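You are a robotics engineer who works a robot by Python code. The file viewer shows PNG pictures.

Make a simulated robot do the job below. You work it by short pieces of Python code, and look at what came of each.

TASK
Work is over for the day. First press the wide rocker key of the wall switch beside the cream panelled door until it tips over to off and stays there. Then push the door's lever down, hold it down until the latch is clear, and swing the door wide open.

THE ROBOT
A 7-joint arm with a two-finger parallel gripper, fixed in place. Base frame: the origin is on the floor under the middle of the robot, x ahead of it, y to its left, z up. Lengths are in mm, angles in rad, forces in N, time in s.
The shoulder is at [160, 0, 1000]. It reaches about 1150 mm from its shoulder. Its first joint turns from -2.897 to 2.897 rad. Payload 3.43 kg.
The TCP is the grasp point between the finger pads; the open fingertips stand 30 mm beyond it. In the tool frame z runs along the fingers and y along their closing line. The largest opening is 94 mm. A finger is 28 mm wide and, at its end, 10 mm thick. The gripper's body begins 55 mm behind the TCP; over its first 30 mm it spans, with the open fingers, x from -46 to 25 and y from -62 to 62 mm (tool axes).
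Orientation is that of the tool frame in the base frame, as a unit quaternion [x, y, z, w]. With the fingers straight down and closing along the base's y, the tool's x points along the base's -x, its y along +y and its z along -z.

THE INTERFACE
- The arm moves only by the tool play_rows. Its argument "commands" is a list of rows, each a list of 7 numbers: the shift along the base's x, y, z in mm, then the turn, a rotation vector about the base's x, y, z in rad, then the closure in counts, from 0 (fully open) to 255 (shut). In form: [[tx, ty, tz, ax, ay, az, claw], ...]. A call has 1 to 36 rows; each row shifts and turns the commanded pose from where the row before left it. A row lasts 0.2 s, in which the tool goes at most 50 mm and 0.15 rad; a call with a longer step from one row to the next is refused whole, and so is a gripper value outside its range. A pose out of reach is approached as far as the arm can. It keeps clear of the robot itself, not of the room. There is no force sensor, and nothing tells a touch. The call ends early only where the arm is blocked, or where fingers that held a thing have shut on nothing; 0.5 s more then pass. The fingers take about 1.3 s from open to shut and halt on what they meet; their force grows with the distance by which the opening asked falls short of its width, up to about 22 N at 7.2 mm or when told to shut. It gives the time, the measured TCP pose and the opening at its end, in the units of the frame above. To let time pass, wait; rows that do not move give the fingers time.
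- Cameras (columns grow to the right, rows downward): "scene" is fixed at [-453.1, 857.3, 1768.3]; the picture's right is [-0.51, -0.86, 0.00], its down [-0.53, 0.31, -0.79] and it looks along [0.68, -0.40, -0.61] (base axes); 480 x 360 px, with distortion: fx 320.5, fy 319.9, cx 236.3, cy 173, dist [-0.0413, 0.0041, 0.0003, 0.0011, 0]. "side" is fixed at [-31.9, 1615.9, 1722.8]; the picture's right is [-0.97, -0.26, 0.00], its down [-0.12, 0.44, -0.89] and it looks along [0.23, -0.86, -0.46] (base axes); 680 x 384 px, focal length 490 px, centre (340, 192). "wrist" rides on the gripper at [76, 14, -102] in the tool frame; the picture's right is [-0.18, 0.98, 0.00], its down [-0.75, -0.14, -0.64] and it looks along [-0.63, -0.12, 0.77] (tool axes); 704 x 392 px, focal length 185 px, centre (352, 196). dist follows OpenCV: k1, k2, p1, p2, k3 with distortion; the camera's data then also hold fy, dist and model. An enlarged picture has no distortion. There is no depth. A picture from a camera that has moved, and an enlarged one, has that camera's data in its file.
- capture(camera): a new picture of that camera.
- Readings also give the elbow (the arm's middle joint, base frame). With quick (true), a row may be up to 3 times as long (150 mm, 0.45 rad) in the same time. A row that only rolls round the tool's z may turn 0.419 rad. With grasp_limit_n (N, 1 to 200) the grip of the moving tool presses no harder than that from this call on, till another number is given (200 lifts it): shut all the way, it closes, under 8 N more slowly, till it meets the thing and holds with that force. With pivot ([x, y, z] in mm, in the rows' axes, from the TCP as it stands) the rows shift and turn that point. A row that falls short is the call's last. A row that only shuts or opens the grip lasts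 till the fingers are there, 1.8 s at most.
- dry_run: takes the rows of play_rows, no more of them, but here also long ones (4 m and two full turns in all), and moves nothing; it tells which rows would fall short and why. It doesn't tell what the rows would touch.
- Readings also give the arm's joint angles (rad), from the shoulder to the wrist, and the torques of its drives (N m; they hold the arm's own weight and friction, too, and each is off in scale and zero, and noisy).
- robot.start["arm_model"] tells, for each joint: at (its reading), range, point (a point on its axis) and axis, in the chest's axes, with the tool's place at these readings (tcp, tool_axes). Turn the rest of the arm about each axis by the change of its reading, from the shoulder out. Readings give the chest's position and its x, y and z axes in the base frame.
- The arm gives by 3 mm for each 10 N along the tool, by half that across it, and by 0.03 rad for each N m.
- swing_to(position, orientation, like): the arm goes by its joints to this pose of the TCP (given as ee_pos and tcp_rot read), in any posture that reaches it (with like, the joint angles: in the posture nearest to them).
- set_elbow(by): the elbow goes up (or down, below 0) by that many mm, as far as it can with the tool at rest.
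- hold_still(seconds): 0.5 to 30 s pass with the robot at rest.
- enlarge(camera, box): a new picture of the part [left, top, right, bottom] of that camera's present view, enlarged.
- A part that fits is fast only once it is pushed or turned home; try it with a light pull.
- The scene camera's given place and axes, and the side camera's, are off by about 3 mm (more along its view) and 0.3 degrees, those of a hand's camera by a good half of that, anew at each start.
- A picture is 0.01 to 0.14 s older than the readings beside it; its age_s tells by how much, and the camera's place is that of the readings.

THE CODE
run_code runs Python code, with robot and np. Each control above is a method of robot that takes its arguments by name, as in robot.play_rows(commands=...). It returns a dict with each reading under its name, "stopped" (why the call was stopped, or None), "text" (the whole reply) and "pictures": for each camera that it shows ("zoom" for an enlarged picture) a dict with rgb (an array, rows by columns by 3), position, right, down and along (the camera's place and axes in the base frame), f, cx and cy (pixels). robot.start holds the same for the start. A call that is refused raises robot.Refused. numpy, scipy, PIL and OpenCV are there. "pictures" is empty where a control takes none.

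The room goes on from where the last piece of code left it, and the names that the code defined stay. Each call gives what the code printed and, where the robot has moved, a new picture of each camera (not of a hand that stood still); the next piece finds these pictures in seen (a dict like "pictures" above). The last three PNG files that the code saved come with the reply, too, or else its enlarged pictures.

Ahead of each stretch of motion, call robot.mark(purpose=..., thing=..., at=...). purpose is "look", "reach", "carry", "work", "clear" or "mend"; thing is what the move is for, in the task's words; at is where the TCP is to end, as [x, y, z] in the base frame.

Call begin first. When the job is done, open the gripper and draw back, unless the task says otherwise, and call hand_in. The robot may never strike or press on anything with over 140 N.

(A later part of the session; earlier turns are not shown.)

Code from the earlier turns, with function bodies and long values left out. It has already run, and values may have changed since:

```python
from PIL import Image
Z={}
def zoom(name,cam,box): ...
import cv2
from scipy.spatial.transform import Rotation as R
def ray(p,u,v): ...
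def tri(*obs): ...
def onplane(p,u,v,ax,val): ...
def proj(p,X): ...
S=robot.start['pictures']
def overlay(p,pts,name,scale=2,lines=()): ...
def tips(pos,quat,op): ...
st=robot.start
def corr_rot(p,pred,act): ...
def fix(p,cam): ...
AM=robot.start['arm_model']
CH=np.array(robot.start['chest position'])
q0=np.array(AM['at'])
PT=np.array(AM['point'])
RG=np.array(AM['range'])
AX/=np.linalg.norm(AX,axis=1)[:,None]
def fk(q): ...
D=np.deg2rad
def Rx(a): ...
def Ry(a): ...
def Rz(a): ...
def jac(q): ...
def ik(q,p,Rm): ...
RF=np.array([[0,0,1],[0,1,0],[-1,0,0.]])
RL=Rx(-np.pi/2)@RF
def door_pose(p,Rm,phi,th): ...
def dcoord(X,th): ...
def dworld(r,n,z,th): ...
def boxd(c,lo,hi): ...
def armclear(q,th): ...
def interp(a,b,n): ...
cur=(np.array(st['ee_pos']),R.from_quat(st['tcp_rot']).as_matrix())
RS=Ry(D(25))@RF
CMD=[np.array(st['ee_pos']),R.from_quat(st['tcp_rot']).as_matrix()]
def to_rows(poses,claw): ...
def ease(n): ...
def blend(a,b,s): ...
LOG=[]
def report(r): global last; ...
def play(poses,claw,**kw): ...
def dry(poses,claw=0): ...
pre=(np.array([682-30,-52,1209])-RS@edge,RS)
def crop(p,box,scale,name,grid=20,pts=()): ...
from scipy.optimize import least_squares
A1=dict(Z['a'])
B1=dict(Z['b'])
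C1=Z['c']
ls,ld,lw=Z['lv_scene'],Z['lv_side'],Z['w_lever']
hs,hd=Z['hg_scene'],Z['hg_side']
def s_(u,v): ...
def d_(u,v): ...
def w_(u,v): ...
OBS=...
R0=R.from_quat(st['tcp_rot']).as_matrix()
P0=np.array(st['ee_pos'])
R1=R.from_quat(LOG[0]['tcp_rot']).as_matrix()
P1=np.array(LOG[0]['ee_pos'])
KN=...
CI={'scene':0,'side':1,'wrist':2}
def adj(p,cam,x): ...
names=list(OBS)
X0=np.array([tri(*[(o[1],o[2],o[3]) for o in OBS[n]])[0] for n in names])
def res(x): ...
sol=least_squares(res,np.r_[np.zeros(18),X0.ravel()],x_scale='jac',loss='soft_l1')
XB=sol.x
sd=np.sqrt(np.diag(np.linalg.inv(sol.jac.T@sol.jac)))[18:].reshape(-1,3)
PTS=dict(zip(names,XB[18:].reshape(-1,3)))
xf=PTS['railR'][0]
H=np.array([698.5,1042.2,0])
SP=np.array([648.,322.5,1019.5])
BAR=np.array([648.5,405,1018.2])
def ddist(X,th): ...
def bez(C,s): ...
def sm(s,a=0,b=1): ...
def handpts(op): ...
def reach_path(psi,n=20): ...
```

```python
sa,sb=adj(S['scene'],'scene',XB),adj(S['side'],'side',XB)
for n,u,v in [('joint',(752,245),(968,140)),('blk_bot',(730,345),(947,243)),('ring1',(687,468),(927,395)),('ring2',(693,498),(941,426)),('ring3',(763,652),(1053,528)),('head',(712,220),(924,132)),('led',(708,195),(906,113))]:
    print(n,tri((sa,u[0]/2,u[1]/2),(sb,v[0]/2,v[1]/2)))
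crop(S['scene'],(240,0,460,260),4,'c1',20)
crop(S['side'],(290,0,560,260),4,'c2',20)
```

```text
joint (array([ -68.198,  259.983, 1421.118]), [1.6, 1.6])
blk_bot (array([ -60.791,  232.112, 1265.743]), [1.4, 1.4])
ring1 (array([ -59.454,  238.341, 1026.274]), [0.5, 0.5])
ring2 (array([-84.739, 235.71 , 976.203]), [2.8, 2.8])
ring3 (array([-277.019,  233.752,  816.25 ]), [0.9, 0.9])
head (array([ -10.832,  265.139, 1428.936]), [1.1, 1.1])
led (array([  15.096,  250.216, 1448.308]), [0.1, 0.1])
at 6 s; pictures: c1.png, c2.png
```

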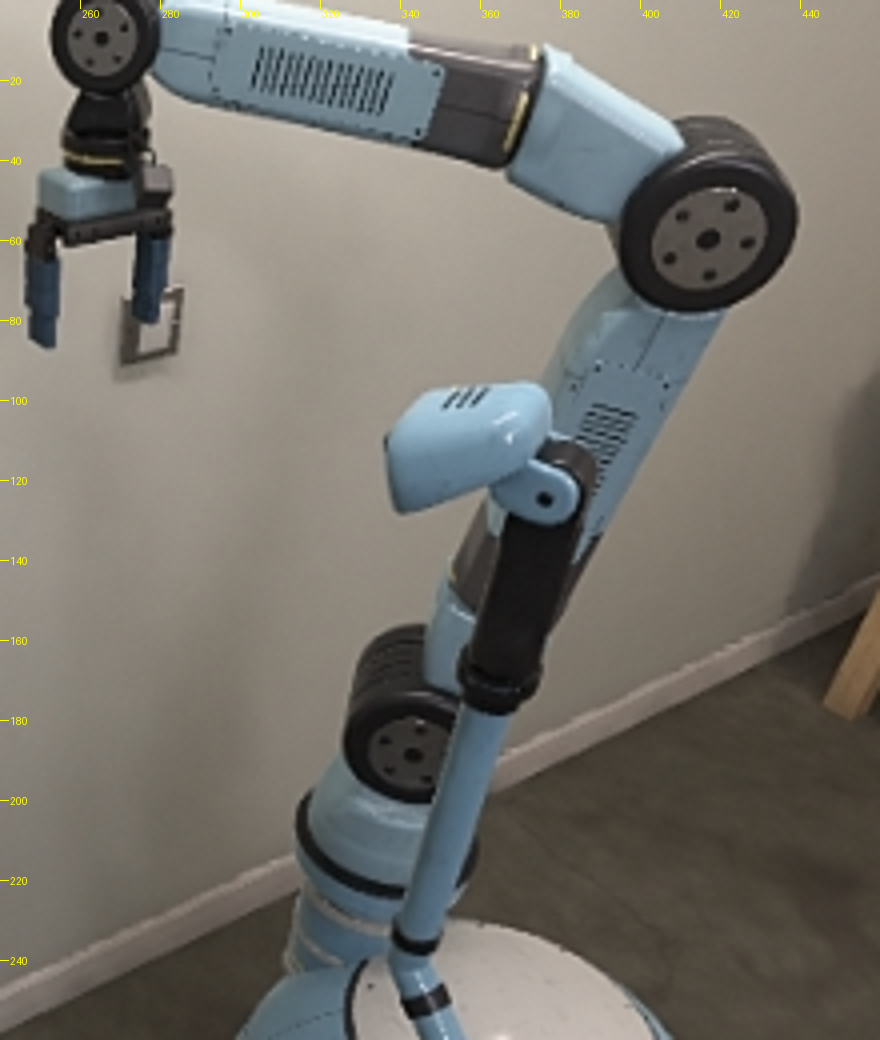

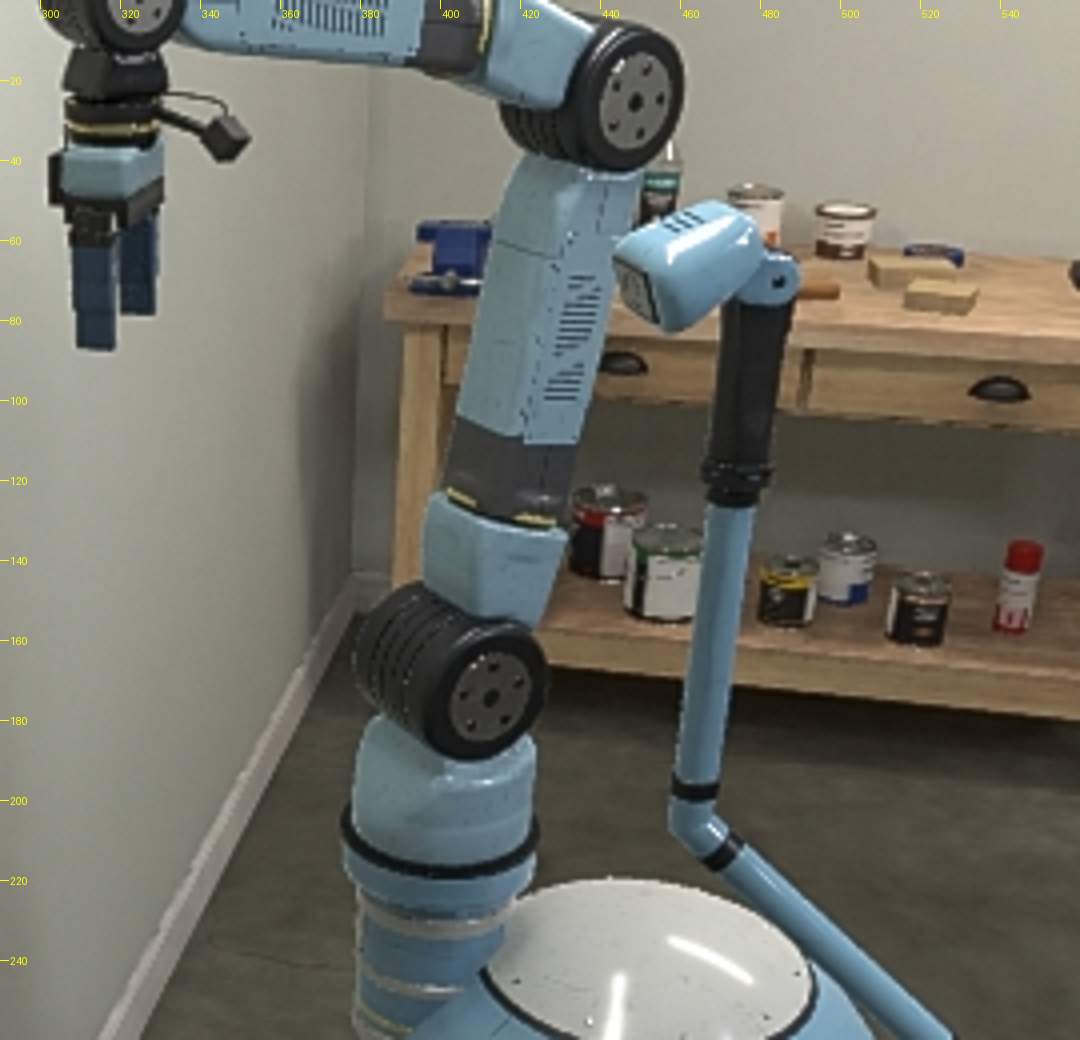

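```python
def fk2(q):
    Rm=np.eye(3);t=np.zeros(3);P=[];W=[]
    for i in range(7):
        P.append(Rm@PT[i]+t+CH);W.append(Rm@AX[i])
        Ri=cv2.Rodrigues(AX[i]*(q[i]-q0[i]))[0]
        t=Rm@(PT[i]-Ri@PT[i])+t;Rm=Rm@Ri
    return Rm@np.array(AM['tcp'])+t+CH,Rm@np.array(AM['tool_axes']).T,np.array(P),np.array(W)
def fk(q):return fk2(q)[:3]
def jac(q):
    p,Rm,P,W=fk2(q);return np.vstack([np.cross(W,p-P).T/1000,W.T])
def spheres(q):
    p,Rm,P,W=fk2(q);C=[];r=[]
    for s in np.linspace(100,450,8):C.append(P[1]+W[2]*s);r.append(56)
    for s in(-25,25):C.append(P[3]+W[3]*s);r.append(62)
    for s in np.linspace(50,370,9):C.append(P[5]-W[4]*s);r.append(45)
    C.append(P[5]);r.append(52)
    for s in(150,115):C.append(p-Rm[:,2]*s);r.append(42)
    return np.array(C),np.array(r)
def bd(C,lo,hi):
    d=np.maximum(np.array(lo)-C,C-np.array(hi));return np.linalg.norm(np.maximum(d,0),axis=1)+np.minimum(d.max(1),0)
def dco(C,th):
    v=(C-H)@Rz(th).T;return np.c_[-v[:,1],-v[:,0],v[:,2]]
def doord(C,th,levers=True):
    c=dco(C,th);d=bd(c,[0,-52,0],[783,-5,2050])
    if levers:d=np.minimum(d,bd(c,[600,-118,1008],[730,-52,1030]))
    return d
def mastd(C):return np.minimum(bd(C,[-62,236,990],[-62,236,1430])-25,bd(C,[-40,225,1400],[30,290,1450])-15)
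def clr(q,th):
    C,r=spheres(q);return (doord(C,th)-r).min().round(),(mastd(C)-r).min().round()
def swivel(q):
    P=fk(q)[2];a=P[5]-P[1];a/=np.linalg.norm(a);up=np.array([0,0,1])-a*a[2];up/=np.linalg.norm(up);lf=np.cross(up,a);e=P[3]-P[1]
    return np.arctan2(e@lf,e@up)
def iks(q,p,Rm,sw):
    q=q.copy()
    for it in range(60):
        p1,R1,_=fk(q);s0=swivel(q);e=np.r_[(p-p1)/1000,cv2.Rodrigues(Rm@R1.T)[0].ravel(),sw-s0]
        if np.linalg.norm(e)<3e-4:break
        g=np.array([(swivel(q+1e-5*np.eye(7)[i])-s0)/1e-5 if i<4 else 0 for i in range(7)])
        J=np.vstack([jac(q),g]);dq=J.T@np.linalg.solve(J@J.T+1e-5*np.eye(7),e);q+=dq*min(1,0.25/np.abs(dq).max())
    return q
qg=np.array([1.255,-1.059,1.622,2.285,-0.578,-0.646,0.091])
for al,psi in((25,20),(25,35),(40,20),(10,20)):
    RGp=Ry(D(al))@Rz(D(psi))@RL;print(al,psi);qq=qg.copy()
    for th in(0,10,20,30,35,40,45,50):
        ps=door_pose(BAR,RGp,0,D(th));qq=iks(qq,*ps,D(30));s=''
        for sw in(0,10,20,30,40,50,60):
            q=iks(qq,*ps,D(sw));c=clr(q,D(th));s+=' %d:(%d,%d)%s'%(sw,*c,'!' if((q<RG[:,0])|(q>RG[:,1])).any() else '')
        print(' th',th,s,'q6',qq[5].round(2))
```

```text
25 20
 th 0  0:(111,178)! 10:(111,121)! 20:(111,65) 30:(111,25) 40:(111,15) 50:(111,44) 60:(111,56) q6 -0.5
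 th 10  0:(111,120)! 10:(111,51)! 20:(111,-10) 30:(111,-63) 40:(111,-64) 50:(111,-34) 60:(111,-40) q6 -0.44
 th 20  0:(111,68)! 10:(111,-3)! 20:(111,-68) 30:(111,-86) 40:(111,-57) 50:(111,-44) 60:(111,-37) q6 -0.62
 th 30  0:(111,24)! 10:(111,-42)! 20:(111,-79) 30:(111,-72) 40:(111,-63) 50:(111,-22) 60:(111,-9)! q6 -0.92
 th 35  0:(83,4)! 10:(111,-58)! 20:(111,-71) 30:(111,-55) 40:(111,-48) 50:(111,-25) 60:(111,-10)! q6 -1.09
 th 40  0:(54,-11)! 10:(96,-53)! 20:(111,-52) 30:(111,-58) 40:(111,-56) 50:(111,-36) 60:(111,-21)! q6 -1.26
 th 45  0:(27,4)! 10:(64,-10)! 20:(97,-10)! 30:(111,-47) 40:(111,-72) 50:(111,-52)! 60:(111,-40)! q6 -1.43
 th 50  0:(0,42)! 10:(34,24)! 20:(63,11)! 30:(89,-26) 40:(107,-54) 50:(111,-63)! 60:(111,-67)! q6 -1.61
25 35
 th 0  0:(98,197)! 10:(98,139)! 20:(98,85) 30:(98,50) 40:(98,37) 50:(98,65) 60:(98,86) q6 -0.79
 th 10  0:(98,133)! 10:(98,63) 20:(98,2) 30:(98,-48) 40:(98,-60) 50:(98,-19) 60:(98,-23) q6 -0.61
 th 20  0:(98,75)! 10:(98,3)! 20:(98,-66) 30:(98,-76) 40:(98,-64) 50:(98,-43) 60:(98,-31) q6 -0.54
 th 30  0:(98,22)! 10:(98,-47)! 20:(98,-78) 30:(98,-79) 40:(98,-65) 50:(98,-13) 60:(98,14) q6 -0.74
 th 35  0:(92,0)! 10:(98,-66)! 20:(98,-82) 30:(98,-67) 40:(98,-54) 50:(98,-4) 60:(98,17) q6 -0.88
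 th 40  0:(68,-21)! 10:(98,-73)! 20:(98,-70) 30:(98,-53) 40:(98,-42) 50:(98,-5) 60:(98,9)! q6 -1.04
 th 45  0:(45,-26)! 10:(80,-41)! 20:(98,-40)! 30:(98,-73) 40:(98,-44) 50:(98,-21) 60:(98,-7)! q6 -1.21
 th 50  0:(23,10)! 10:(55,1)! 20:(81,-16)! 30:(98,-52) 40:(98,-72) 50:(98,-42) 60:(98,-32)! q6 -1.38
40 20
 th 0  0:(96,176)! 10:(96,117)! 20:(96,66) 30:(96,24) 40:(96,12) 50:(96,36) 60:(96,66) q6 -0.29
 th 10  0:(96,126)! 10:(96,56) 20:(96,-8) 30:(96,-57) 40:(96,-71) 50:(96,-33) 60:(96,-33) q6 -0.12
 th 20  0:(96,82)! 10:(96,12) 20:(96,-53) 30:(96,-82) 40:(96,-74) 50:(96,-55)! 60:(96,-45)! q6 -0.41
 th 30  0:(96,34)! 10:(96,-32)! 20:(96,-75) 30:(96,-78) 40:(96,-86) 50:(96,-37)! 60:(96,-7)! q6 -0.76
 th 35  0:(69,16)! 10:(96,-47)! 20:(96,-83) 30:(96,-77) 40:(96,-72) 50:(96,-28)! 60:(96,-6)! q6 -0.93
 th 40  0:(42,-2)! 10:(78,-61)! 20:(96,-70) 30:(96,-58) 40:(96,-51)! 50:(96,-29)! 60:(96,-14)! q6 -1.09
 th 45  0:(16,-13)! 10:(49,-49)! 20:(79,-48)! 30:(96,-52) 40:(96,-65)! 50:(96,-48)! 60:(96,-31)! q6 -1.26
 th 50  0:(-9,11)! 10:(21,0)! 20:(49,1)! 30:(71,-33) 40:(90,-63)! 50:(96,-66)! 60:(96,-56)! q6 -1.44
10 20
 th 0  0:(119,189)! 10:(119,132)! 20:(119,79) 30:(119,42) 40:(119,33) 50:(119,70) 60:(119,59) q6 -0.82
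 th 10  0:(119,125)! 10:(119,60)! 20:(119,-2) 30:(119,-44) 40:(119,-33) 50:(119,-28) 60:(119,-37) q6 -0.76
 th 20  0:(119,65)! 10:(119,-4)! 20:(119,-70) 30:(119,-71) 40:(119,-73) 50:(119,-58) 60:(119,-42) q6 -0.86
 th 30  0:(95,16)! 10:(119,-50)! 20:(119,-64) 30:(119,-48) 40:(119,-55) 50:(119,-31) 60:(119,-15) q6 -1.1
 th 35  0:(69,-1)! 10:(119,-49)! 20:(119,-49) 30:(119,-60) 40:(119,-53) 50:(119,-32) 60:(119,-17) q6 -1.25
 th 40  0:(53,4)! 10:(100,-16)! 20:(119,-15)! 30:(119,-55) 40:(119,-69) 50:(119,-40) 60:(119,-28) q6 -1.41
 th 45  0:(32,34)! 10:(75,13)! 20:(110,2)! 30:(119,-38) 40:(119,-71) 50:(119,-57) 60:(119,-47) q6 -1.58
 th 50  0:(6,66)! 10:(41,52)! 20:(72,14)! 30:(98,-19) 40:(119,-43) 50:(119,-68) 60:(119,-73)! q6 -1.76
at 6 s; pictures: none, as the robot has not moved
```

```python
def ik(q,p,Rm,lam=1e-5):
    q=q.copy()
    for it in range(40):
        p1,R1,P,W=fk2(q);e=np.r_[(p-p1)/1000,cv2.Rodrigues(Rm@R1.T)[0].ravel()]
        if np.linalg.norm(e)<2e-4:break
        J=np.vstack([np.cross(W,p1-P).T/1000,W.T]);dq=J.T@np.linalg.solve(J@J.T+lam*np.eye(6),e)
        q+=dq*min(1,0.2/np.abs(dq).max())
    return q
def sim(q,start,path,sub=2):
    out=[];prev=start;q=np.array(q,float)
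    for ps in path:
        for pp in interp(prev,ps,sub):q=ik(q,*pp)
        prev=ps;out.append(q)
    return np.array(out)
path1=[blend(cur,pre,s) for s in ease(14)]
for sub in(1,2,4,10):print(sub,sim(q0,cur,path1,sub)[-1])
print(LOG[0]['joint angles'])
def pull_path(G,RGp,th1=30):
    P=[(G,RGp)]+[door_pose(G,RGp,D(a),0) for a in(10,20,30,40)]+[door_pose(G,RGp,D(40),D(4))]
    return P+[door_pose(G,RGp,D(40)*(1-sm(t,5,20)),D(t)) for t in np.arange(6,th1+.1,2)],[0]*5+[4]+list(np.arange(6,th1+.1,2))
for psi in(20,35):
  RGp=Ry(D(25))@Rz(D(psi))@RL
  for sw in(-20,-10,-5,0,5,10):
    q=iks(np.array([-0.8,0.25,0,2.3,0.5,-0.6,-2.]),BAR,RGp,D(sw));P,ths=pull_path(BAR,RGp,36);Q=sim(q,P[0],P)
    print(psi,sw,q.round(2),[(int(ths[i]),round(np.rad2deg(swivel(Q[i]))),*map(int,clr(Q[i],D(ths[i])))) for i in(4,8,13,16,18,21)],'q7min',Q[:,6].min().round(2),'q6',Q[-1,5].round(2))
```

```text
1 [-0.051 -0.344 -0.185  2.441 -0.781 -0.121  0.668]
2 [-0.057 -0.344 -0.189  2.441 -0.769 -0.119  0.656]
4 [-0.061 -0.345 -0.193  2.441 -0.759 -0.118  0.645]
10 [-0.064 -0.345 -0.195  2.441 -0.752 -0.117  0.638]
[-0.089, -0.347, -0.213, 2.435, -0.73, -0.101, 0.616]
20 -20 [-0.08  0.45  0.87  2.29  0.78 -0.92 -2.1 ] [(0, -18, 111, 266), (10, -19, 111, 250), (20, -20, 75, 206), (26, -23, 16, 197), (30, -25, -15, 190), (36, -29, -55, 174)] q7min -2.89 q6 -1.86
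20 -10 [-0.38  0.36  0.51  2.29  0.73 -0.81 -1.94] [(0, -8, 111, 231), (10, -9, 111, 188), (20, -11, 111, 144), (26, -14, 64, 133), (30, -16, 29, 127), (36, -19, -14, 115)] q7min -2.83 q6 -1.72
20 -5 [-0.58  0.33  0.27  2.29  0.69 -0.75 -1.85] [(0, -2, 111, 198), (10, -4, 111, 151), (20, -6, 111, 107), (26, -8, 96, 93), (30, -9, 64, 85), (36, -11, 20, 71)] q7min -2.78 q6 -1.62
20 0 [-0.82  0.32  0.    2.29  0.64 -0.7  -1.75] [(0, 5, 111, 159), (10, 2, 111, 109), (20, 0, 111, 66), (26, -1, 111, 46), (30, -2, 102, 35), (36, -3, 63, 17)] q7min -2.76 q6 -1.5
20 5 [-1.05  0.33 -0.27  2.29  0.59 -0.65 -1.64] [(0, 14, 111, 106), (10, 11, 111, 56), (20, 8, 111, 10), (26, 8, 111, -15), (30, 8, 111, -30), (36, 8, 111, -52)] q7min -2.74 q6 -1.36
20 10 [-1.26  0.36 -0.5   2.29  0.52 -0.61 -1.52] [(0, 30, 111, 41), (10, 35, 111, -40), (20, 39, 111, -62), (26, 35, 111, -68), (30, 34, 111, -60), (36, 34, 111, -59)] q7min -2.78 q6 -1.08
35 -20 [ 0.04  0.45  0.87  2.33  0.32 -0.79 -1.82] [(0, -10, 98, 246), (10, -10, 98, 203), (20, -13, 98, 170), (26, -17, 59, 158), (30, -19, 25, 153), (36, -23, -14, 142)] q7min -2.79 q6 -1.69
35 -10 [-0.26  0.36  0.51  2.33  0.2  -0.75 -1.59] [(0, -2, 98, 203), (10, -3, 98, 153), (20, -6, 98, 117), (26, -8, 98, 98), (30, -10, 70, 89), (36, -12, 29, 77)] q7min -2.69 q6 -1.53
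35 -5 [-0.47  0.33  0.27  2.33  0.14 -0.74 -1.47] [(0, 3, 98, 172), (10, 2, 98, 118), (20, -1, 98, 82), (26, -2, 98, 57), (30, -3, 98, 44), (36, -5, 65, 27)] q7min -2.63 q6 -1.41
35 0 [-0.71  0.32  0.    2.33  0.07 -0.73 -1.34] [(0, 10, 98, 132), (10, 10, 98, 65), (20, 6, 98, 30), (26, 6, 98, -1), (30, 6, 98, -20), (36, 6, 98, -44)] q7min -2.51 q6 -1.25
35 5 [-0.94  0.33 -0.27  2.33 -0.   -0.72 -1.22] [(0, 18, 98, 90), (10, 26, 98, -25), (20, 20, 98, -67), (26, 22, 98, -72), (30, 22, 98, -79), (36, 23, 98, -82)] q7min -2.1 q6 -1.01
35 10 [-1.15  0.36 -0.51  2.33 -0.07 -0.73 -1.09] [(0, 23, 98, 66), (10, 34, 98, -54), (20, 43, 98, -70), (26, 88, 98, -1), (30, 99, 98, 4), (36, 109, 98, 12)] q7min -1.66 q6 0.88
at 6 s; pictures: none, as the robot has not moved
```

```python
PSI=28
RGp=Ry(D(25))@Rz(D(PSI))@RL;G=BAR+RGp[:,2]*1.5
def reach_path(v,n=20):
    x2,z2,x3,z3,dal,ya,yb,dpsi=v
    C=[CMD[0],CMD[0]+[-85,0,0],[x2,40,z2],[x3,280,z3],G-RGp[:,2]*95,G-RGp[:,2]*55]
    return [(bez(C,s),Ry(D(25+dal*np.sin(np.pi*s**.8)**2))@Rz(D(PSI)*sm(s,ya,yb)+D(dpsi)*np.sin(np.pi*s)**2)@Rx(-np.pi/2*np.clip((s-.08)/.86,0,1))@RF) for s in (0.45*ease(n)+0.55*np.linspace(0,1,n+1)[1:])]
qn=np.array(last['joint angles'])
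for v in[(620,1230,610,1200,0,.35,.95,0),(630,1230,630,1200,0,.02,.5,0),(630,1150,630,1080,0,.02,.5,0),(630,1100,630,1040,0,.02,.5,0),(630,1150,630,1080,10,.02,.5,0),(630,1150,630,1080,20,.02,.5,0),(630,1150,630,1080,30,.02,.5,0),(630,1150,630,1080,20,.02,.9,0),(630,1180,630,1110,25,.02,.7,0),(630,1150,630,1080,10,.02,.5,15),(630,1150,630,1080,0,.02,.5,25)]:
    P=reach_path(v)+[(G,RGp)];Q=sim(qn,tuple(CMD),P,3);A=np.array(to_rows(P[:-1],0))
    print(v,Q[-1].round(2),'sw',round(np.rad2deg(swivel(Q[-1]))),'q4max',Q[:,3].max().round(2),'mast',min(clr(q,0)[1] for q in Q),'maxx',max((p+handpts(55)@Rm.T)[:,0].max() for p,Rm in P[2:-1]).round(),np.linalg.norm(A[:,:3],axis=1).max().round(1),np.linalg.norm(A[:,3:6],axis=1).max().round(3))
```

```text
(620, 1230, 610, 1200, 0, 0.35, 0.95, 0) [ 1.31 -0.94  1.7   2.32 -0.49 -0.78 -0.12] sw 55 q4max 2.47 mast -85.0 maxx 657.0 43.5 0.131
(630, 1230, 630, 1200, 0, 0.02, 0.5, 0) [-0.3   0.36  0.53  2.32  0.46 -0.76 -1.77] sw -10 q4max 2.48 mast 142.0 maxx 659.0 43.5 0.135
(630, 1150, 630, 1080, 0, 0.02, 0.5, 0) [-0.5   0.33  0.29  2.32  0.4  -0.73 -1.66] sw -5 q4max 2.56 mast 142.0 maxx 659.0 43.5 0.135
(630, 1100, 630, 1040, 0, 0.02, 0.5, 0) [-0.55  0.32  0.23  2.32  0.39 -0.72 -1.63] sw -4 q4max 2.6 mast 142.0 maxx 659.0 43.6 0.135
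(630, 1150, 630, 1080, 10, 0.02, 0.5, 0) [-0.8   0.32 -0.05  2.32  0.32 -0.69 -1.51] sw 1 q4max 2.51 mast 144.0 maxx 661.0 43.5 0.132
(630, 1150, 630, 1080, 20, 0.02, 0.5, 0) [-0.96  0.32 -0.23  2.32  0.27 -0.68 -1.42] sw 4 q4max 2.47 mast 142.0 maxx 662.0 43.5 0.142
(630, 1150, 630, 1080, 30, 0.02, 0.5, 0) [-1.15  0.35 -0.44  2.32  0.21 -0.66 -1.31] sw 9 q4max 2.45 mast 122.0 maxx 662.0 43.5 0.163
(630, 1150, 630, 1080, 20, 0.02, 0.9, 0) [ 1.47 -0.58  2.04  2.32 -0.16 -0.65 -0.71] sw 30 q4max 2.46 mast 6.0 maxx 661.0 43.5 0.144
(630, 1180, 630, 1110, 25, 0.02, 0.7, 0) [-0.78  0.32 -0.02  2.32  0.33 -0.69 -1.52] sw 0 q4max 2.45 mast 148.0 maxx 662.0 43.5 0.153
(630, 1150, 630, 1080, 10, 0.02, 0.5, 15) [-1.6   0.52 -1.    2.32 -0.08 -0.64 -0.85] sw 25 q4max 2.51 mast 33.0 maxx 662.0 43.5 0.162
(630, 1150, 630, 1080, 0, 0.02, 0.5, 25) [-1.51  0.46 -0.88  2.32  0.01 -0.64 -0.98] sw 20 q4max 2.53 mast 58.0 maxx 662.0 43.5 0.191
at 6 s; pictures: none, as the robot has not moved
```

```python
def ikw(q,p,Rm,w,lam):
    q=q.copy();Wi=np.diag(w)
    for it in range(60):
        p1,R1,P,W=fk2(q);e=np.r_[(p-p1)/1000,cv2.Rodrigues(Rm@R1.T)[0].ravel()]
        if np.linalg.norm(e)<3e-4:break
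        J=np.vstack([np.cross(W,p1-P).T/1000,W.T]);dq=Wi@J.T@np.linalg.solve(J@Wi@J.T+lam*np.eye(6),e)
        q+=dq*min(1,0.2/np.abs(dq).max())
    return q
def simw(q,start,path,w,lam,sub=3):
    out=[];prev=start;q=np.array(q,float)
    for ps in path:
        for pp in interp(prev,ps,sub):q=ikw(q,*pp,w,lam)
        prev=ps;out.append(q)
    return np.array(out)
WS=[np.ones(7),np.array([.5,.5,.5,.5,1,1,1]),np.array([1,1,1,1,.6,.6,.6]),np.array([.7,.7,1,1,1,1,1])]
for w in WS:print(simw(q0,cur,path1,w,1e-4,4)[-1])
for v in[(630,1230,630,1200,0,.02,.5,0),(630,1180,630,1110,0,.02,.5,0),(630,1190,630,1120,5,.02,.5,0),(630,1190,630,1120,10,.02,.5,0),(630,1200,630,1130,5,.0,.4,0),(630,1200,630,1130,0,.0,.4,0),(630,1220,630,1180,10,.0,.45,0)]:
    P=reach_path(v)+[(G,RGp)];out=[]
    for ds in(-1.5,0,1.5):
        qs_=iks(qn,*CMD,swivel(qn)+D(ds))
        for w in WS:
            Q=simw(qs_,tuple(CMD),P,w,1e-4);out.append(round(np.rad2deg(swivel(Q[-1]))))
    print(v,out,Q[:,3].max().round(2))
```

```text
[-0.062 -0.345 -0.193  2.441 -0.759 -0.118  0.645]
[-0.033 -0.343 -0.172  2.441 -0.818 -0.126  0.707]
[-0.075 -0.346 -0.203  2.441 -0.728 -0.115  0.613]
[-0.023 -0.342 -0.164  2.441 -0.837 -0.128  0.727]
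(630, 1230, 630, 1200, 0, 0.02, 0.5, 0) [-7, -3, -12, -6, -9, -5, -15, -9, -12, -8, -18, -12] 2.48
(630, 1180, 630, 1110, 0, 0.02, 0.5, 0) [-2, -1, -4, -3, -5, -4, -7, -6, -8, -7, -10, -9] 2.54
(630, 1190, 630, 1120, 5, 0.02, 0.5, 0) [-1, 1, -4, -1, -3, 0, -7, -3, -5, -3, -8, -5] 2.5
(630, 1190, 630, 1120, 10, 0.02, 0.5, 0) [0, 3, -4, 0, -2, 2, -6, -1, -3, 1, -7, -2] 2.48
(630, 1200, 630, 1130, 5, 0.0, 0.4, 0) [-1, 2, -5, -1, -3, 1, -7, -3, -4, -3, -8, -4] 2.5
(630, 1200, 630, 1130, 0, 0.0, 0.4, 0) [-1, 1, -4, -1, -3, -2, -6, -3, -6, -5, -8, -7] 2.52
(630, 1220, 630, 1180, 10, 0.0, 0.45, 0) [-5, -1, -11, -4, -7, -2, -14, -6, -9, -3, -16, -7] 2.46
at 6 s; pictures: none, as the robot has not moved
```

```python
p0=CMD[0].copy()
path=[(p0+np.array([-d,0,0]),RS) for d in np.cumsum([10,18,10])]
robot.mark(purpose='clear',thing='wide rocker key of the wall switch',at=[float(v) for v in path[-1][0]])
play(path,255)
def reach_path(v,n=18):
    x2,z2,x3,z3,dal,ya,yb=v
    C=[CMD[0],[x2,70,z2],[x3,280,z3],G-RGp[:,2]*95,G-RGp[:,2]*55]
    return [(bez(C,s),Ry(D(25+dal*np.sin(np.pi*s**.8)**2))@Rz(D(PSI)*sm(s,ya,yb))@Rx(-np.pi/2*np.clip(s/.94,0,1))@RF) for s in (0.6*ease(n)+0.4*np.linspace(0,1,n+1)[1:])]
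qn=np.array(last['joint angles'])
for v in[(610,1200,620,1130,2,0,.35),(610,1190,620,1110,2,0,.35),(610,1200,620,1130,5,0,.35),(610,1200,620,1130,2,0,.25)]:
    P=reach_path(v)+[(G,RGp)];out=[];A=np.array(to_rows(P[:-1],0))
    for ds in(-1.5,0,1.5):
        qs_=iks(qn,*CMD,swivel(qn)+D(ds))
        for w in WS[:3]:
            Q=simw(qs_,tuple(CMD),P,w,1e-4);out.append(round(np.rad2deg(swivel(Q[-1]))))
    print(v,out,Q[:,3].max().round(2),'maxx',max((p+handpts(55)@Rm.T)[:,0].max() for p,Rm in P[:-1]).round(),np.linalg.norm(A[:,:3],axis=1).max().round(1),np.linalg.norm(A[:,3:6],axis=1).max().round(3))
```

```text
stopped None t 6.5 pos [616.4, -53.6, 1209.9] open 0.0
 err [-0.994 -2.2    0.91 ] [ 0.001  0.003 -0.002]
 q [-0.094, -0.358, -0.218, 2.44, -0.719, -0.098, 0.604] elbow [27.3, -22.1, 1481.2]
 tau [-0.71, -1.48, 0.51, -12.47, 0.14, -0.98, -0.03]
(610, 1200, 620, 1130, 2, 0, 0.35) [-4, -2, -6, -8, -5, -11, -11, -8, -15] 2.51 maxx 660.0 43.2 0.157
(610, 1190, 620, 1110, 2, 0, 0.35) [-3, -2, -5, -7, -5, -9, -10, -8, -13] 2.52 maxx 660.0 43.3 0.157
(610, 1200, 620, 1130, 5, 0, 0.35) [-3, -1, -6, -6, -4, -10, -10, -7, -14] 2.49 maxx 660.0 43.2 0.156
(610, 1200, 620, 1130, 2, 0, 0.25) [-2, 1, -5, -5, -2, -8, -7, -6, -11] 2.51 maxx 661.0 43.2 0.176
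at 7 s; pictures: scene, wrist, side
```

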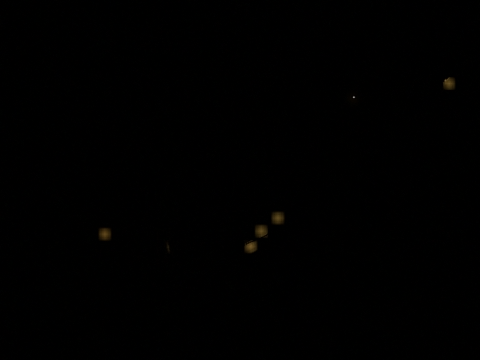

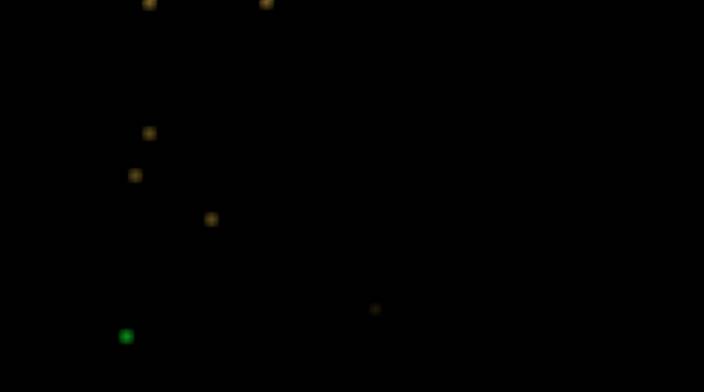

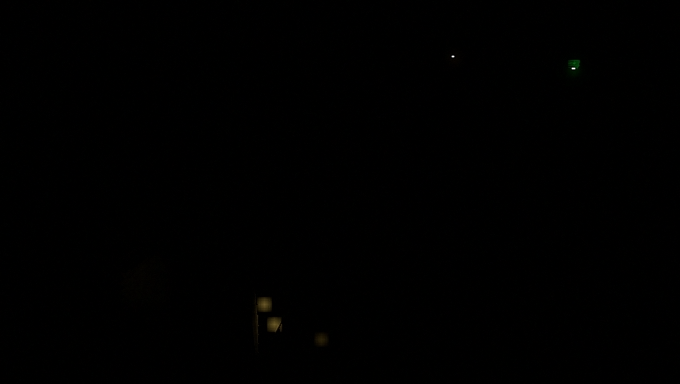

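```python
path=reach_path((610,1200,620,1130,5,0,.33),20)
r=dry(path)
if r['text'].startswith('every'):
    robot.mark(purpose='reach',thing="door's lever",at=[float(v) for v in G])
    play(path,np.interp(np.arange(20),[0,10],[235,105]))
    qn=np.array(last['joint angles']);print('swivel',np.rad2deg(swivel(qn)),clr(qn,0))
    P,ths=pull_path(G,RGp,36);Q=sim(qn,tuple(CMD),P,3)
    for q,t in zip(Q,ths):print(t,q.round(2),round(np.rad2deg(swivel(q))),clr(q,D(t)))
```

```text
rows 20 max step 38.9 0.14 every row is in reach
stopped None t 10.9 pos [606.2, 380.1, 1038.8] open 55.4
 err [0.512 0.217 0.636] [-0.005 -0.001  0.   ]
 q [-0.342, 0.225, 0.49, 2.419, 0.473, -0.737, -1.712] elbow [295.5, 70.0, 1478.2]
 tau [-0.41, -17.82, 1.76, -7.69, -0.14, -1.3, -0.07]
swivel -6.2730934739061395 (np.float64(149.0), np.float64(206.0))
0 [-0.35  0.35  0.47  2.32  0.45 -0.76 -1.74] -9 (np.float64(104.0), np.float64(242.0))
0 [-0.43  0.35  0.4   2.29  0.6  -0.69 -1.98] -8 (np.float64(104.0), np.float64(234.0))
0 [-0.52  0.36  0.33  2.27  0.78 -0.65 -2.24] -7 (np.float64(104.0), np.float64(226.0))
0 [-0.6   0.37  0.26  2.25  0.97 -0.65 -2.5 ] -5 (np.float64(104.0), np.float64(219.0))
0 [-0.66  0.39  0.21  2.23  1.14 -0.67 -2.76] -5 (np.float64(104.0), np.float64(213.0))
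4 [-0.73  0.37  0.23  2.27  1.29 -0.77 -2.76] -5 (np.float64(104.0), np.float64(195.0))
6.0 [-0.77  0.36  0.25  2.29  1.35 -0.81 -2.75] -5 (np.float64(104.0), np.float64(185.0))
8.0 [-0.79  0.35  0.27  2.3   1.38 -0.85 -2.66] -5 (np.float64(104.0), np.float64(176.0))
10.0 [-0.82  0.33  0.3   2.32  1.37 -0.88 -2.52] -6 (np.float64(104.0), np.float64(166.0))
12.0 [-0.85  0.32  0.33  2.34  1.34 -0.92 -2.35] -6 (np.float64(104.0), np.float64(156.0))
14.0 [-0.88  0.31  0.35  2.36  1.32 -0.97 -2.18] -6 (np.float64(104.0), np.float64(148.0))
16.0 [-0.91  0.3   0.38  2.37  1.31 -1.04 -2.03] -6 (np.float64(104.0), np.float64(140.0))
18.0 [-0.95  0.31  0.4   2.37  1.34 -1.12 -1.94] -7 (np.float64(104.0), np.float64(132.0))
20.0 [-1.    0.32  0.42  2.35  1.4  -1.18 -1.91] -8 (np.float64(104.0), np.float64(126.0))
22.0 [-1.04  0.34  0.44  2.32  1.47 -1.23 -1.92] -8 (np.float64(104.0), np.float64(120.0))
24.0 [-1.07  0.37  0.46  2.29  1.54 -1.29 -1.92] -9 (np.float64(104.0), np.float64(115.0))
26.0 [-1.11  0.39  0.47  2.25  1.6  -1.34 -1.93] -10 (np.float64(87.0), np.float64(111.0))
28.0 [-1.15  0.42  0.48  2.2   1.66 -1.4  -1.93] -11 (np.float64(70.0), np.float64(108.0))
30.0 [-1.18  0.45  0.49  2.16  1.71 -1.45 -1.93] -12 (np.float64(54.0), np.float64(104.0))
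32.0 [-1.22  0.48  0.5   2.1   1.76 -1.51 -1.93] -13 (np.float64(39.0), np.float64(101.0))
34.0 [-1.25  0.51  0.51  2.05  1.8  -1.56 -1.93] -14 (np.float64(24.0), np.float64(97.0))
36.0 [-1.28  0.55  0.51  1.99  1.84 -1.61 -1.93] -15 (np.float64(10.0), np.float64(92.0))
at 11 s; pictures: scene, wrist, side
```

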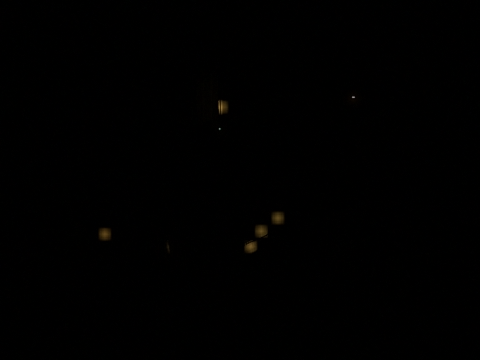

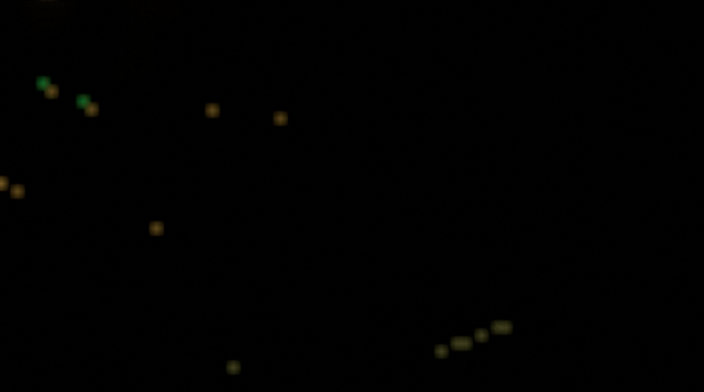

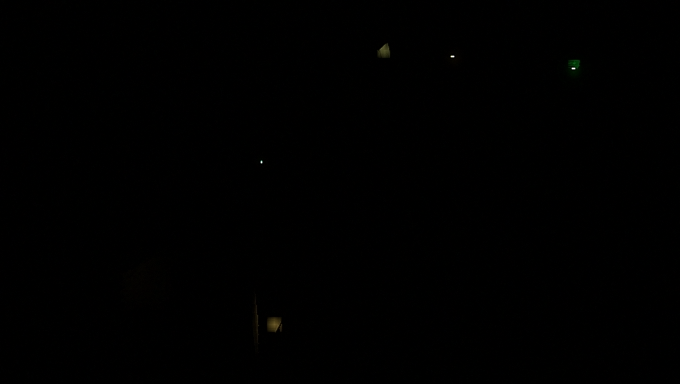

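```python
path=[(G-RGp[:,2]*d,RGp) for d in(44,27,12,3,0,0)]
robot.mark(purpose='reach',thing="door's lever",at=[float(v) for v in G])
play(path,[105]*5+[255])
def bright(n=6,sig=1.2,gain=40):
    for cam in('scene','side','wrist'):
        m=np.mean([robot.capture(camera=cam)['pictures'][cam]['rgb'].astype(float) for i in range(n)],0);m=cv2.GaussianBlur(m,(0,0),sig)
        Image.fromarray(np.clip(np.sqrt(np.maximum(m-0.25,0))*gain*2.5,0,255).astype('uint8')).save('d_'+cam+'.png')
bright()
```

```text
stopped None t 13.0 pos [649.3, 405.0, 1019.1] open 21.8
 err [-0.4   -0.704  1.46 ] [-0.014  0.004  0.006]
 q [-0.354, 0.339, 0.459, 2.314, 0.449, -0.733, -1.751] elbow [341.6, 86.5, 1457.9]
 tau [-0.56, -21.0, 1.44, -8.31, 0.09, -1.24, 0.33]
at 13 s; pictures: scene, wrist, side, d_scene.png, d_side.png, d_wrist.png
```

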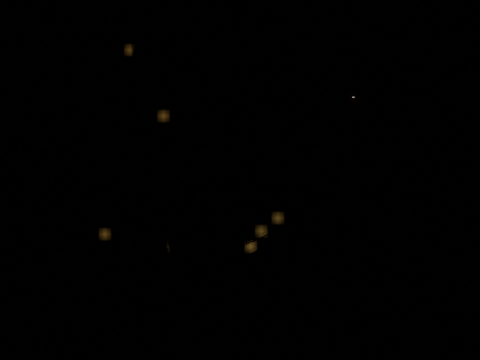

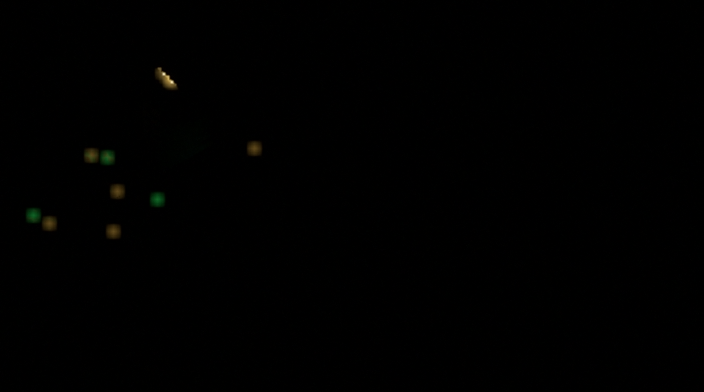

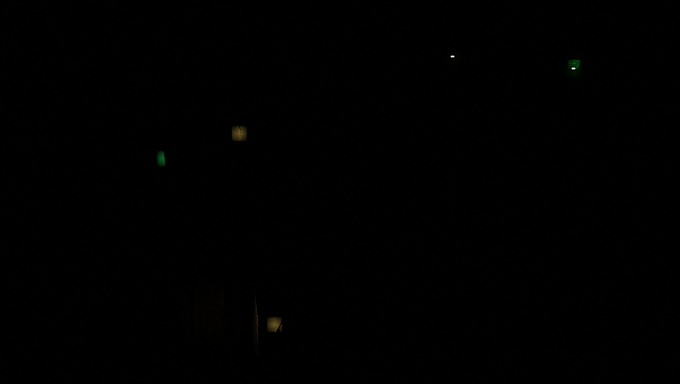

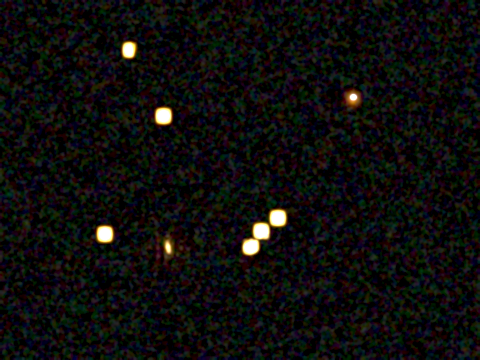

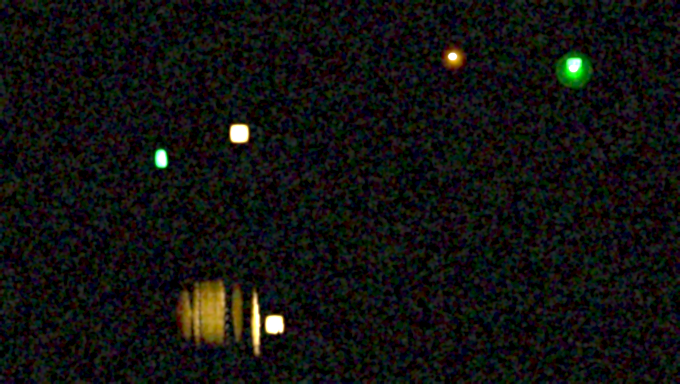

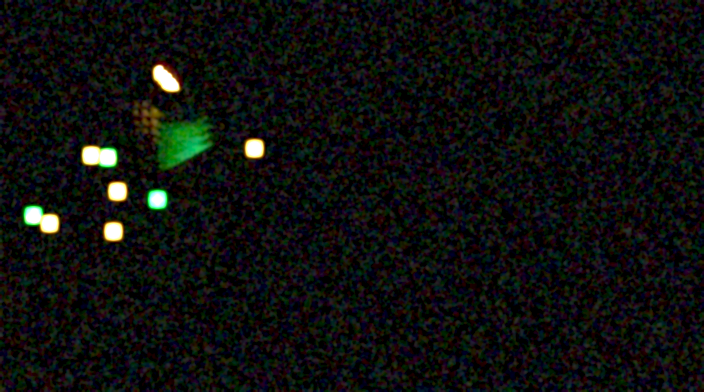

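```python
def lev(phi,th=0):return door_pose(G,RGp,D(phi),D(th))
def state(th=0):
    c=dcoord(last['ee_pos'],D(th));r0=H[1]-SP[1]
    Rm=Rz(D(th))@R.from_quat(last['tcp_rot']).as_matrix()
    print(' door coords',c.round(1),'lever angle',np.rad2deg(np.arctan2(SP[2]-c[2],r0-c[0])).round(1),'radius',np.hypot(SP[2]-c[2],r0-c[0]).round(1),'hand turn',np.rad2deg(R.from_matrix(Rm@RGp.T).as_rotvec()).round(1))
path=[lev(30*s) for s in ease(7)]
robot.mark(purpose='work',thing="door's lever",at=[float(v) for v in lev(38)[0]])
play(path,255);state()
```

```text
stopped None t 14.9 pos [648.4, 393.6, 980.9] open 21.2
 err [-1.3   -0.027  4.613] [-0.02   0.007  0.007]
 q [-0.621, 0.36, 0.23, 2.244, 0.997, -0.625, -2.539] elbow [328.1, 132.9, 1451.3]
 tau [3.08, -19.89, -2.3, -2.91, 1.12, -0.84, 0.47]
 door coords [648.6  50.1 980.9] lever angle 28.5 radius 80.9 hand turn [-31.1   0.3   0.5]
at 15 s; pictures: scene, wrist, side
```

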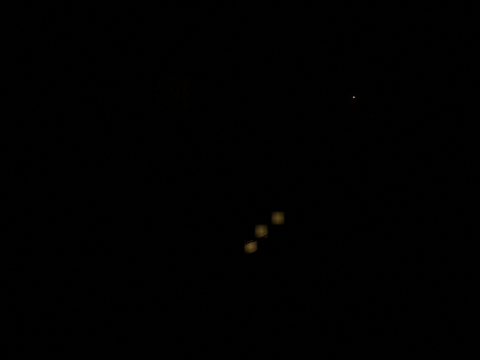

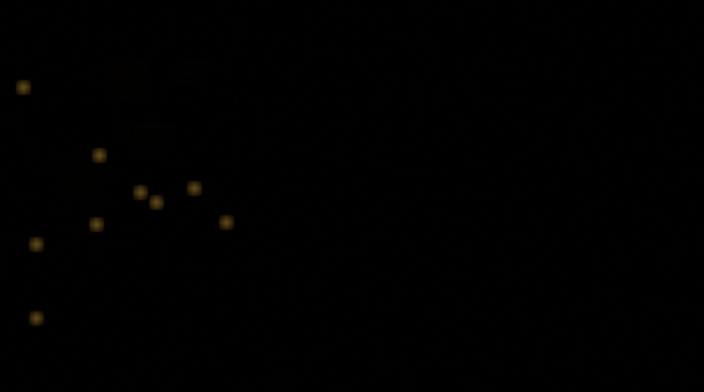

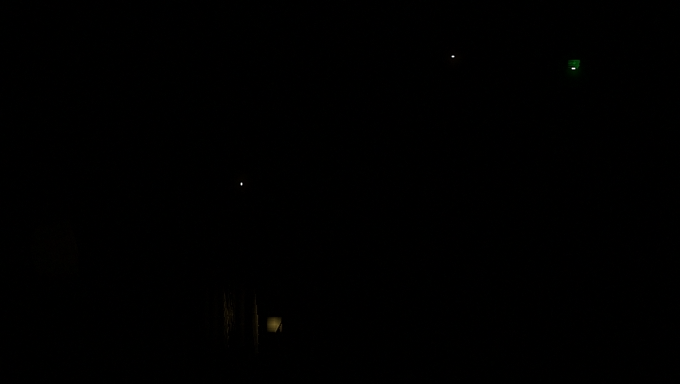

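```python
def greg(q):
    p,Rm,P,W=fk2(np.array(q));pts=[(P[1]+W[2]*300,3),(P[3],3),(P[5]-W[4]*200,5),(P[5],5),(p-Rm[:,2]*100,7)]
    return np.array([[ (W[j]@np.cross((X-P[j])/1000,[0,0,9.81])) if j<k else 0 for j in range(7)] for X,k in pts]).T
from scipy.optimize import nnls
FREE=[st,LOG[0],LOG[2],LOG[3]]
Wt=1/np.array([.6,.6,.5,.5,.15,.15,.05])
MS,_=nnls(np.vstack([greg(l['joint angles'])*Wt[:,None] for l in FREE]),np.concatenate([np.array(l['joint torques'])*Wt for l in FREE]));print(MS)
def wrench(l):
    q=np.array(l['joint angles']);t=np.array(l['joint torques'])-greg(q)@MS
    return np.linalg.lstsq(jac(q).T*Wt[:,None],t*Wt,rcond=None)[0]
for l in LOG:print(l['t'],wrench(l).round(2))
play([lev(a) for a in(33,36,38)],255);state();print(wrench(last).round(2))
```

```text
[0.171 4.693 0.    1.483 1.295]
3.9 [-0.    2.23 -0.21 -0.39 -0.26 -0.77]
5.5 [14.06 -1.24 -1.32 -0.46 -0.82 -0.98]
6.5 [ 1.64 -0.96  0.32  0.17  0.38  0.41]
10.9 [-1.83  0.94 -0.9  -0.13 -0.4  -0.6 ]
13.0 [ 0.65  1.83 -2.05  0.23 -0.18 -0.61]
14.9 [-1.88 -7.26 -7.02  0.4  -0.38 -0.42]
stopped None t 15.8 pos [647.9, 387.2, 971.0] open 21.1
 err [-1.8    0.279  4.191] [-0.018  0.01   0.003]
 q [-0.675, 0.375, 0.188, 2.227, 1.148, -0.646, -2.756] elbow [327.3, 145.8, 1446.2]
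 tau [2.65, -18.54, -1.48, -3.18, 1.14, -0.48, 0.35]
 door coords [655.   50.6 971. ] lever angle 36.9 radius 80.9 hand turn [-39.1   0.5   0.3]
[-0.18 -3.62 -9.18 -0.12 -0.04 -0.76]
at 16 s; pictures: scene, wrist, side
```

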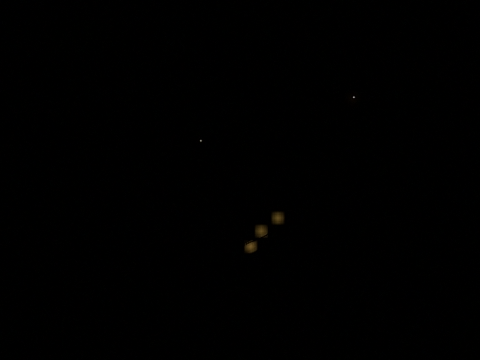

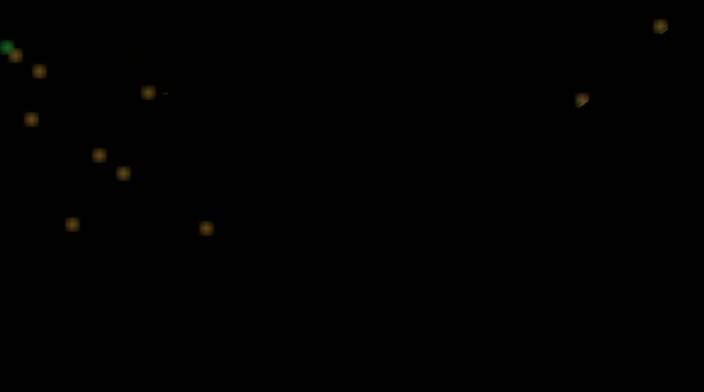

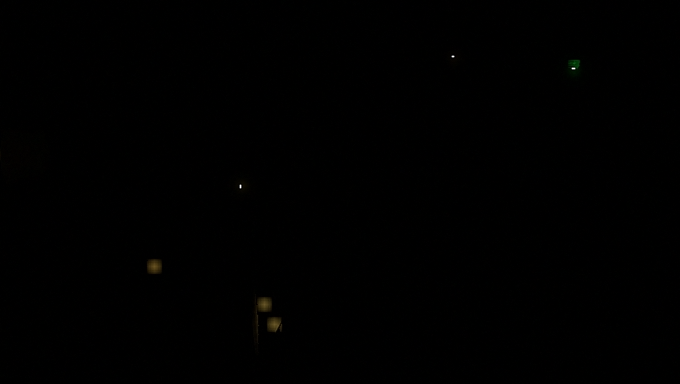

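```python
path=[lev(a) for a in(41.5,44.5)]
r=dry(path,255)
if r['text'].startswith('every'):
    robot.mark(purpose='work',thing="door's lever",at=[float(v) for v in path[-1][0]])
    play(path,255);state();print(wrench(last).round(2))
```

```text
rows 2 max step 5.1 0.061 every row is in reach
stopped None t 16.6 pos [648.3, 384.2, 965.5] open 20.6
 err [-1.4    3.658  5.645] [-0.004  0.002  0.007]
 q [-0.686, 0.387, 0.192, 2.215, 1.244, -0.684, -2.909] elbow [330.0, 149.8, 1444.4]
 tau [6.29, -14.12, -5.74, 4.37, 2.66, -0.4, 0.09]
 door coords [658.   50.2 965.5] lever angle 41.2 radius 82.0 hand turn [-44.7  -0.    0.4]
[ -2.7  -14.98 -16.05  -0.19   0.23  -0.38]
at 17 s; pictures: scene, wrist, side
```

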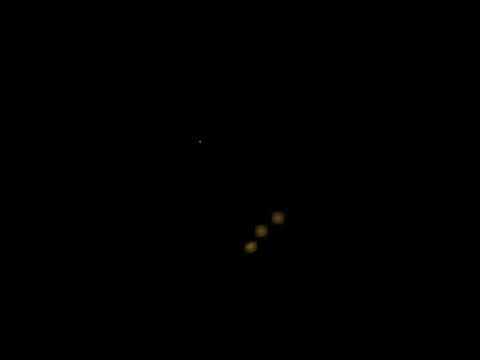

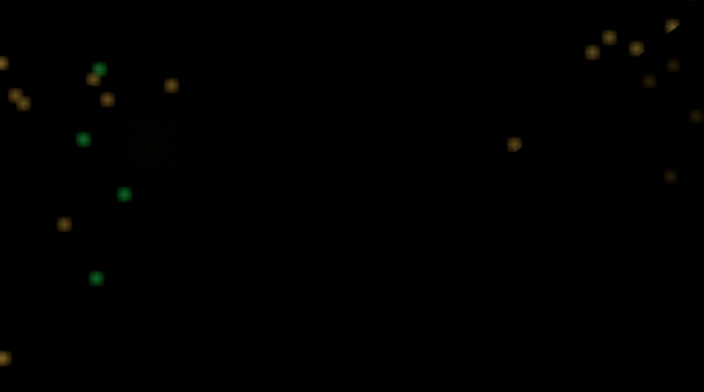

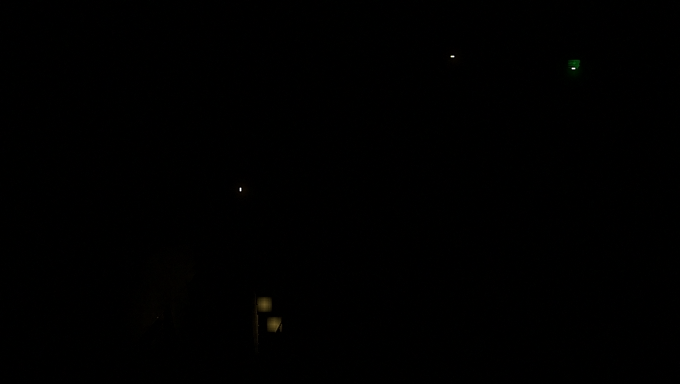

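```python
path=[lev(a,t) for a,t in((43.5,.2),(43,.6),(43,1.1),(43,1.55),(43,1.8))]
r=dry(path,255)
if r['text'].startswith('every'):
    robot.mark(purpose='work',thing='cream panelled door',at=[float(v) for v in lev(0,28)[0]])
    play(path,255);state(1.8);print(wrench(last).round(2))
```

```text
rows 5 max step 5.8 0.018 every row is in reach
stopped None t 17.9 pos [628.6, 386.4, 966.6] open 20.9
 err [-0.39   2.458  5.205] [-0.017 -0.002  0.007]
 q [-0.712, 0.377, 0.204, 2.238, 1.279, -0.726, -2.876] elbow [325.0, 153.8, 1449.9]
 tau [4.03, -16.17, -3.32, 0.06, 1.9, -0.27, 0.48]
 door coords [657.7  49.3 966.6] lever angle 40.5 radius 81.5 hand turn [-44.   -0.3   0.3]
[ -0.6   -8.57 -13.22   0.25   0.01  -0.47]
at 18 s; pictures: scene, wrist, side
```

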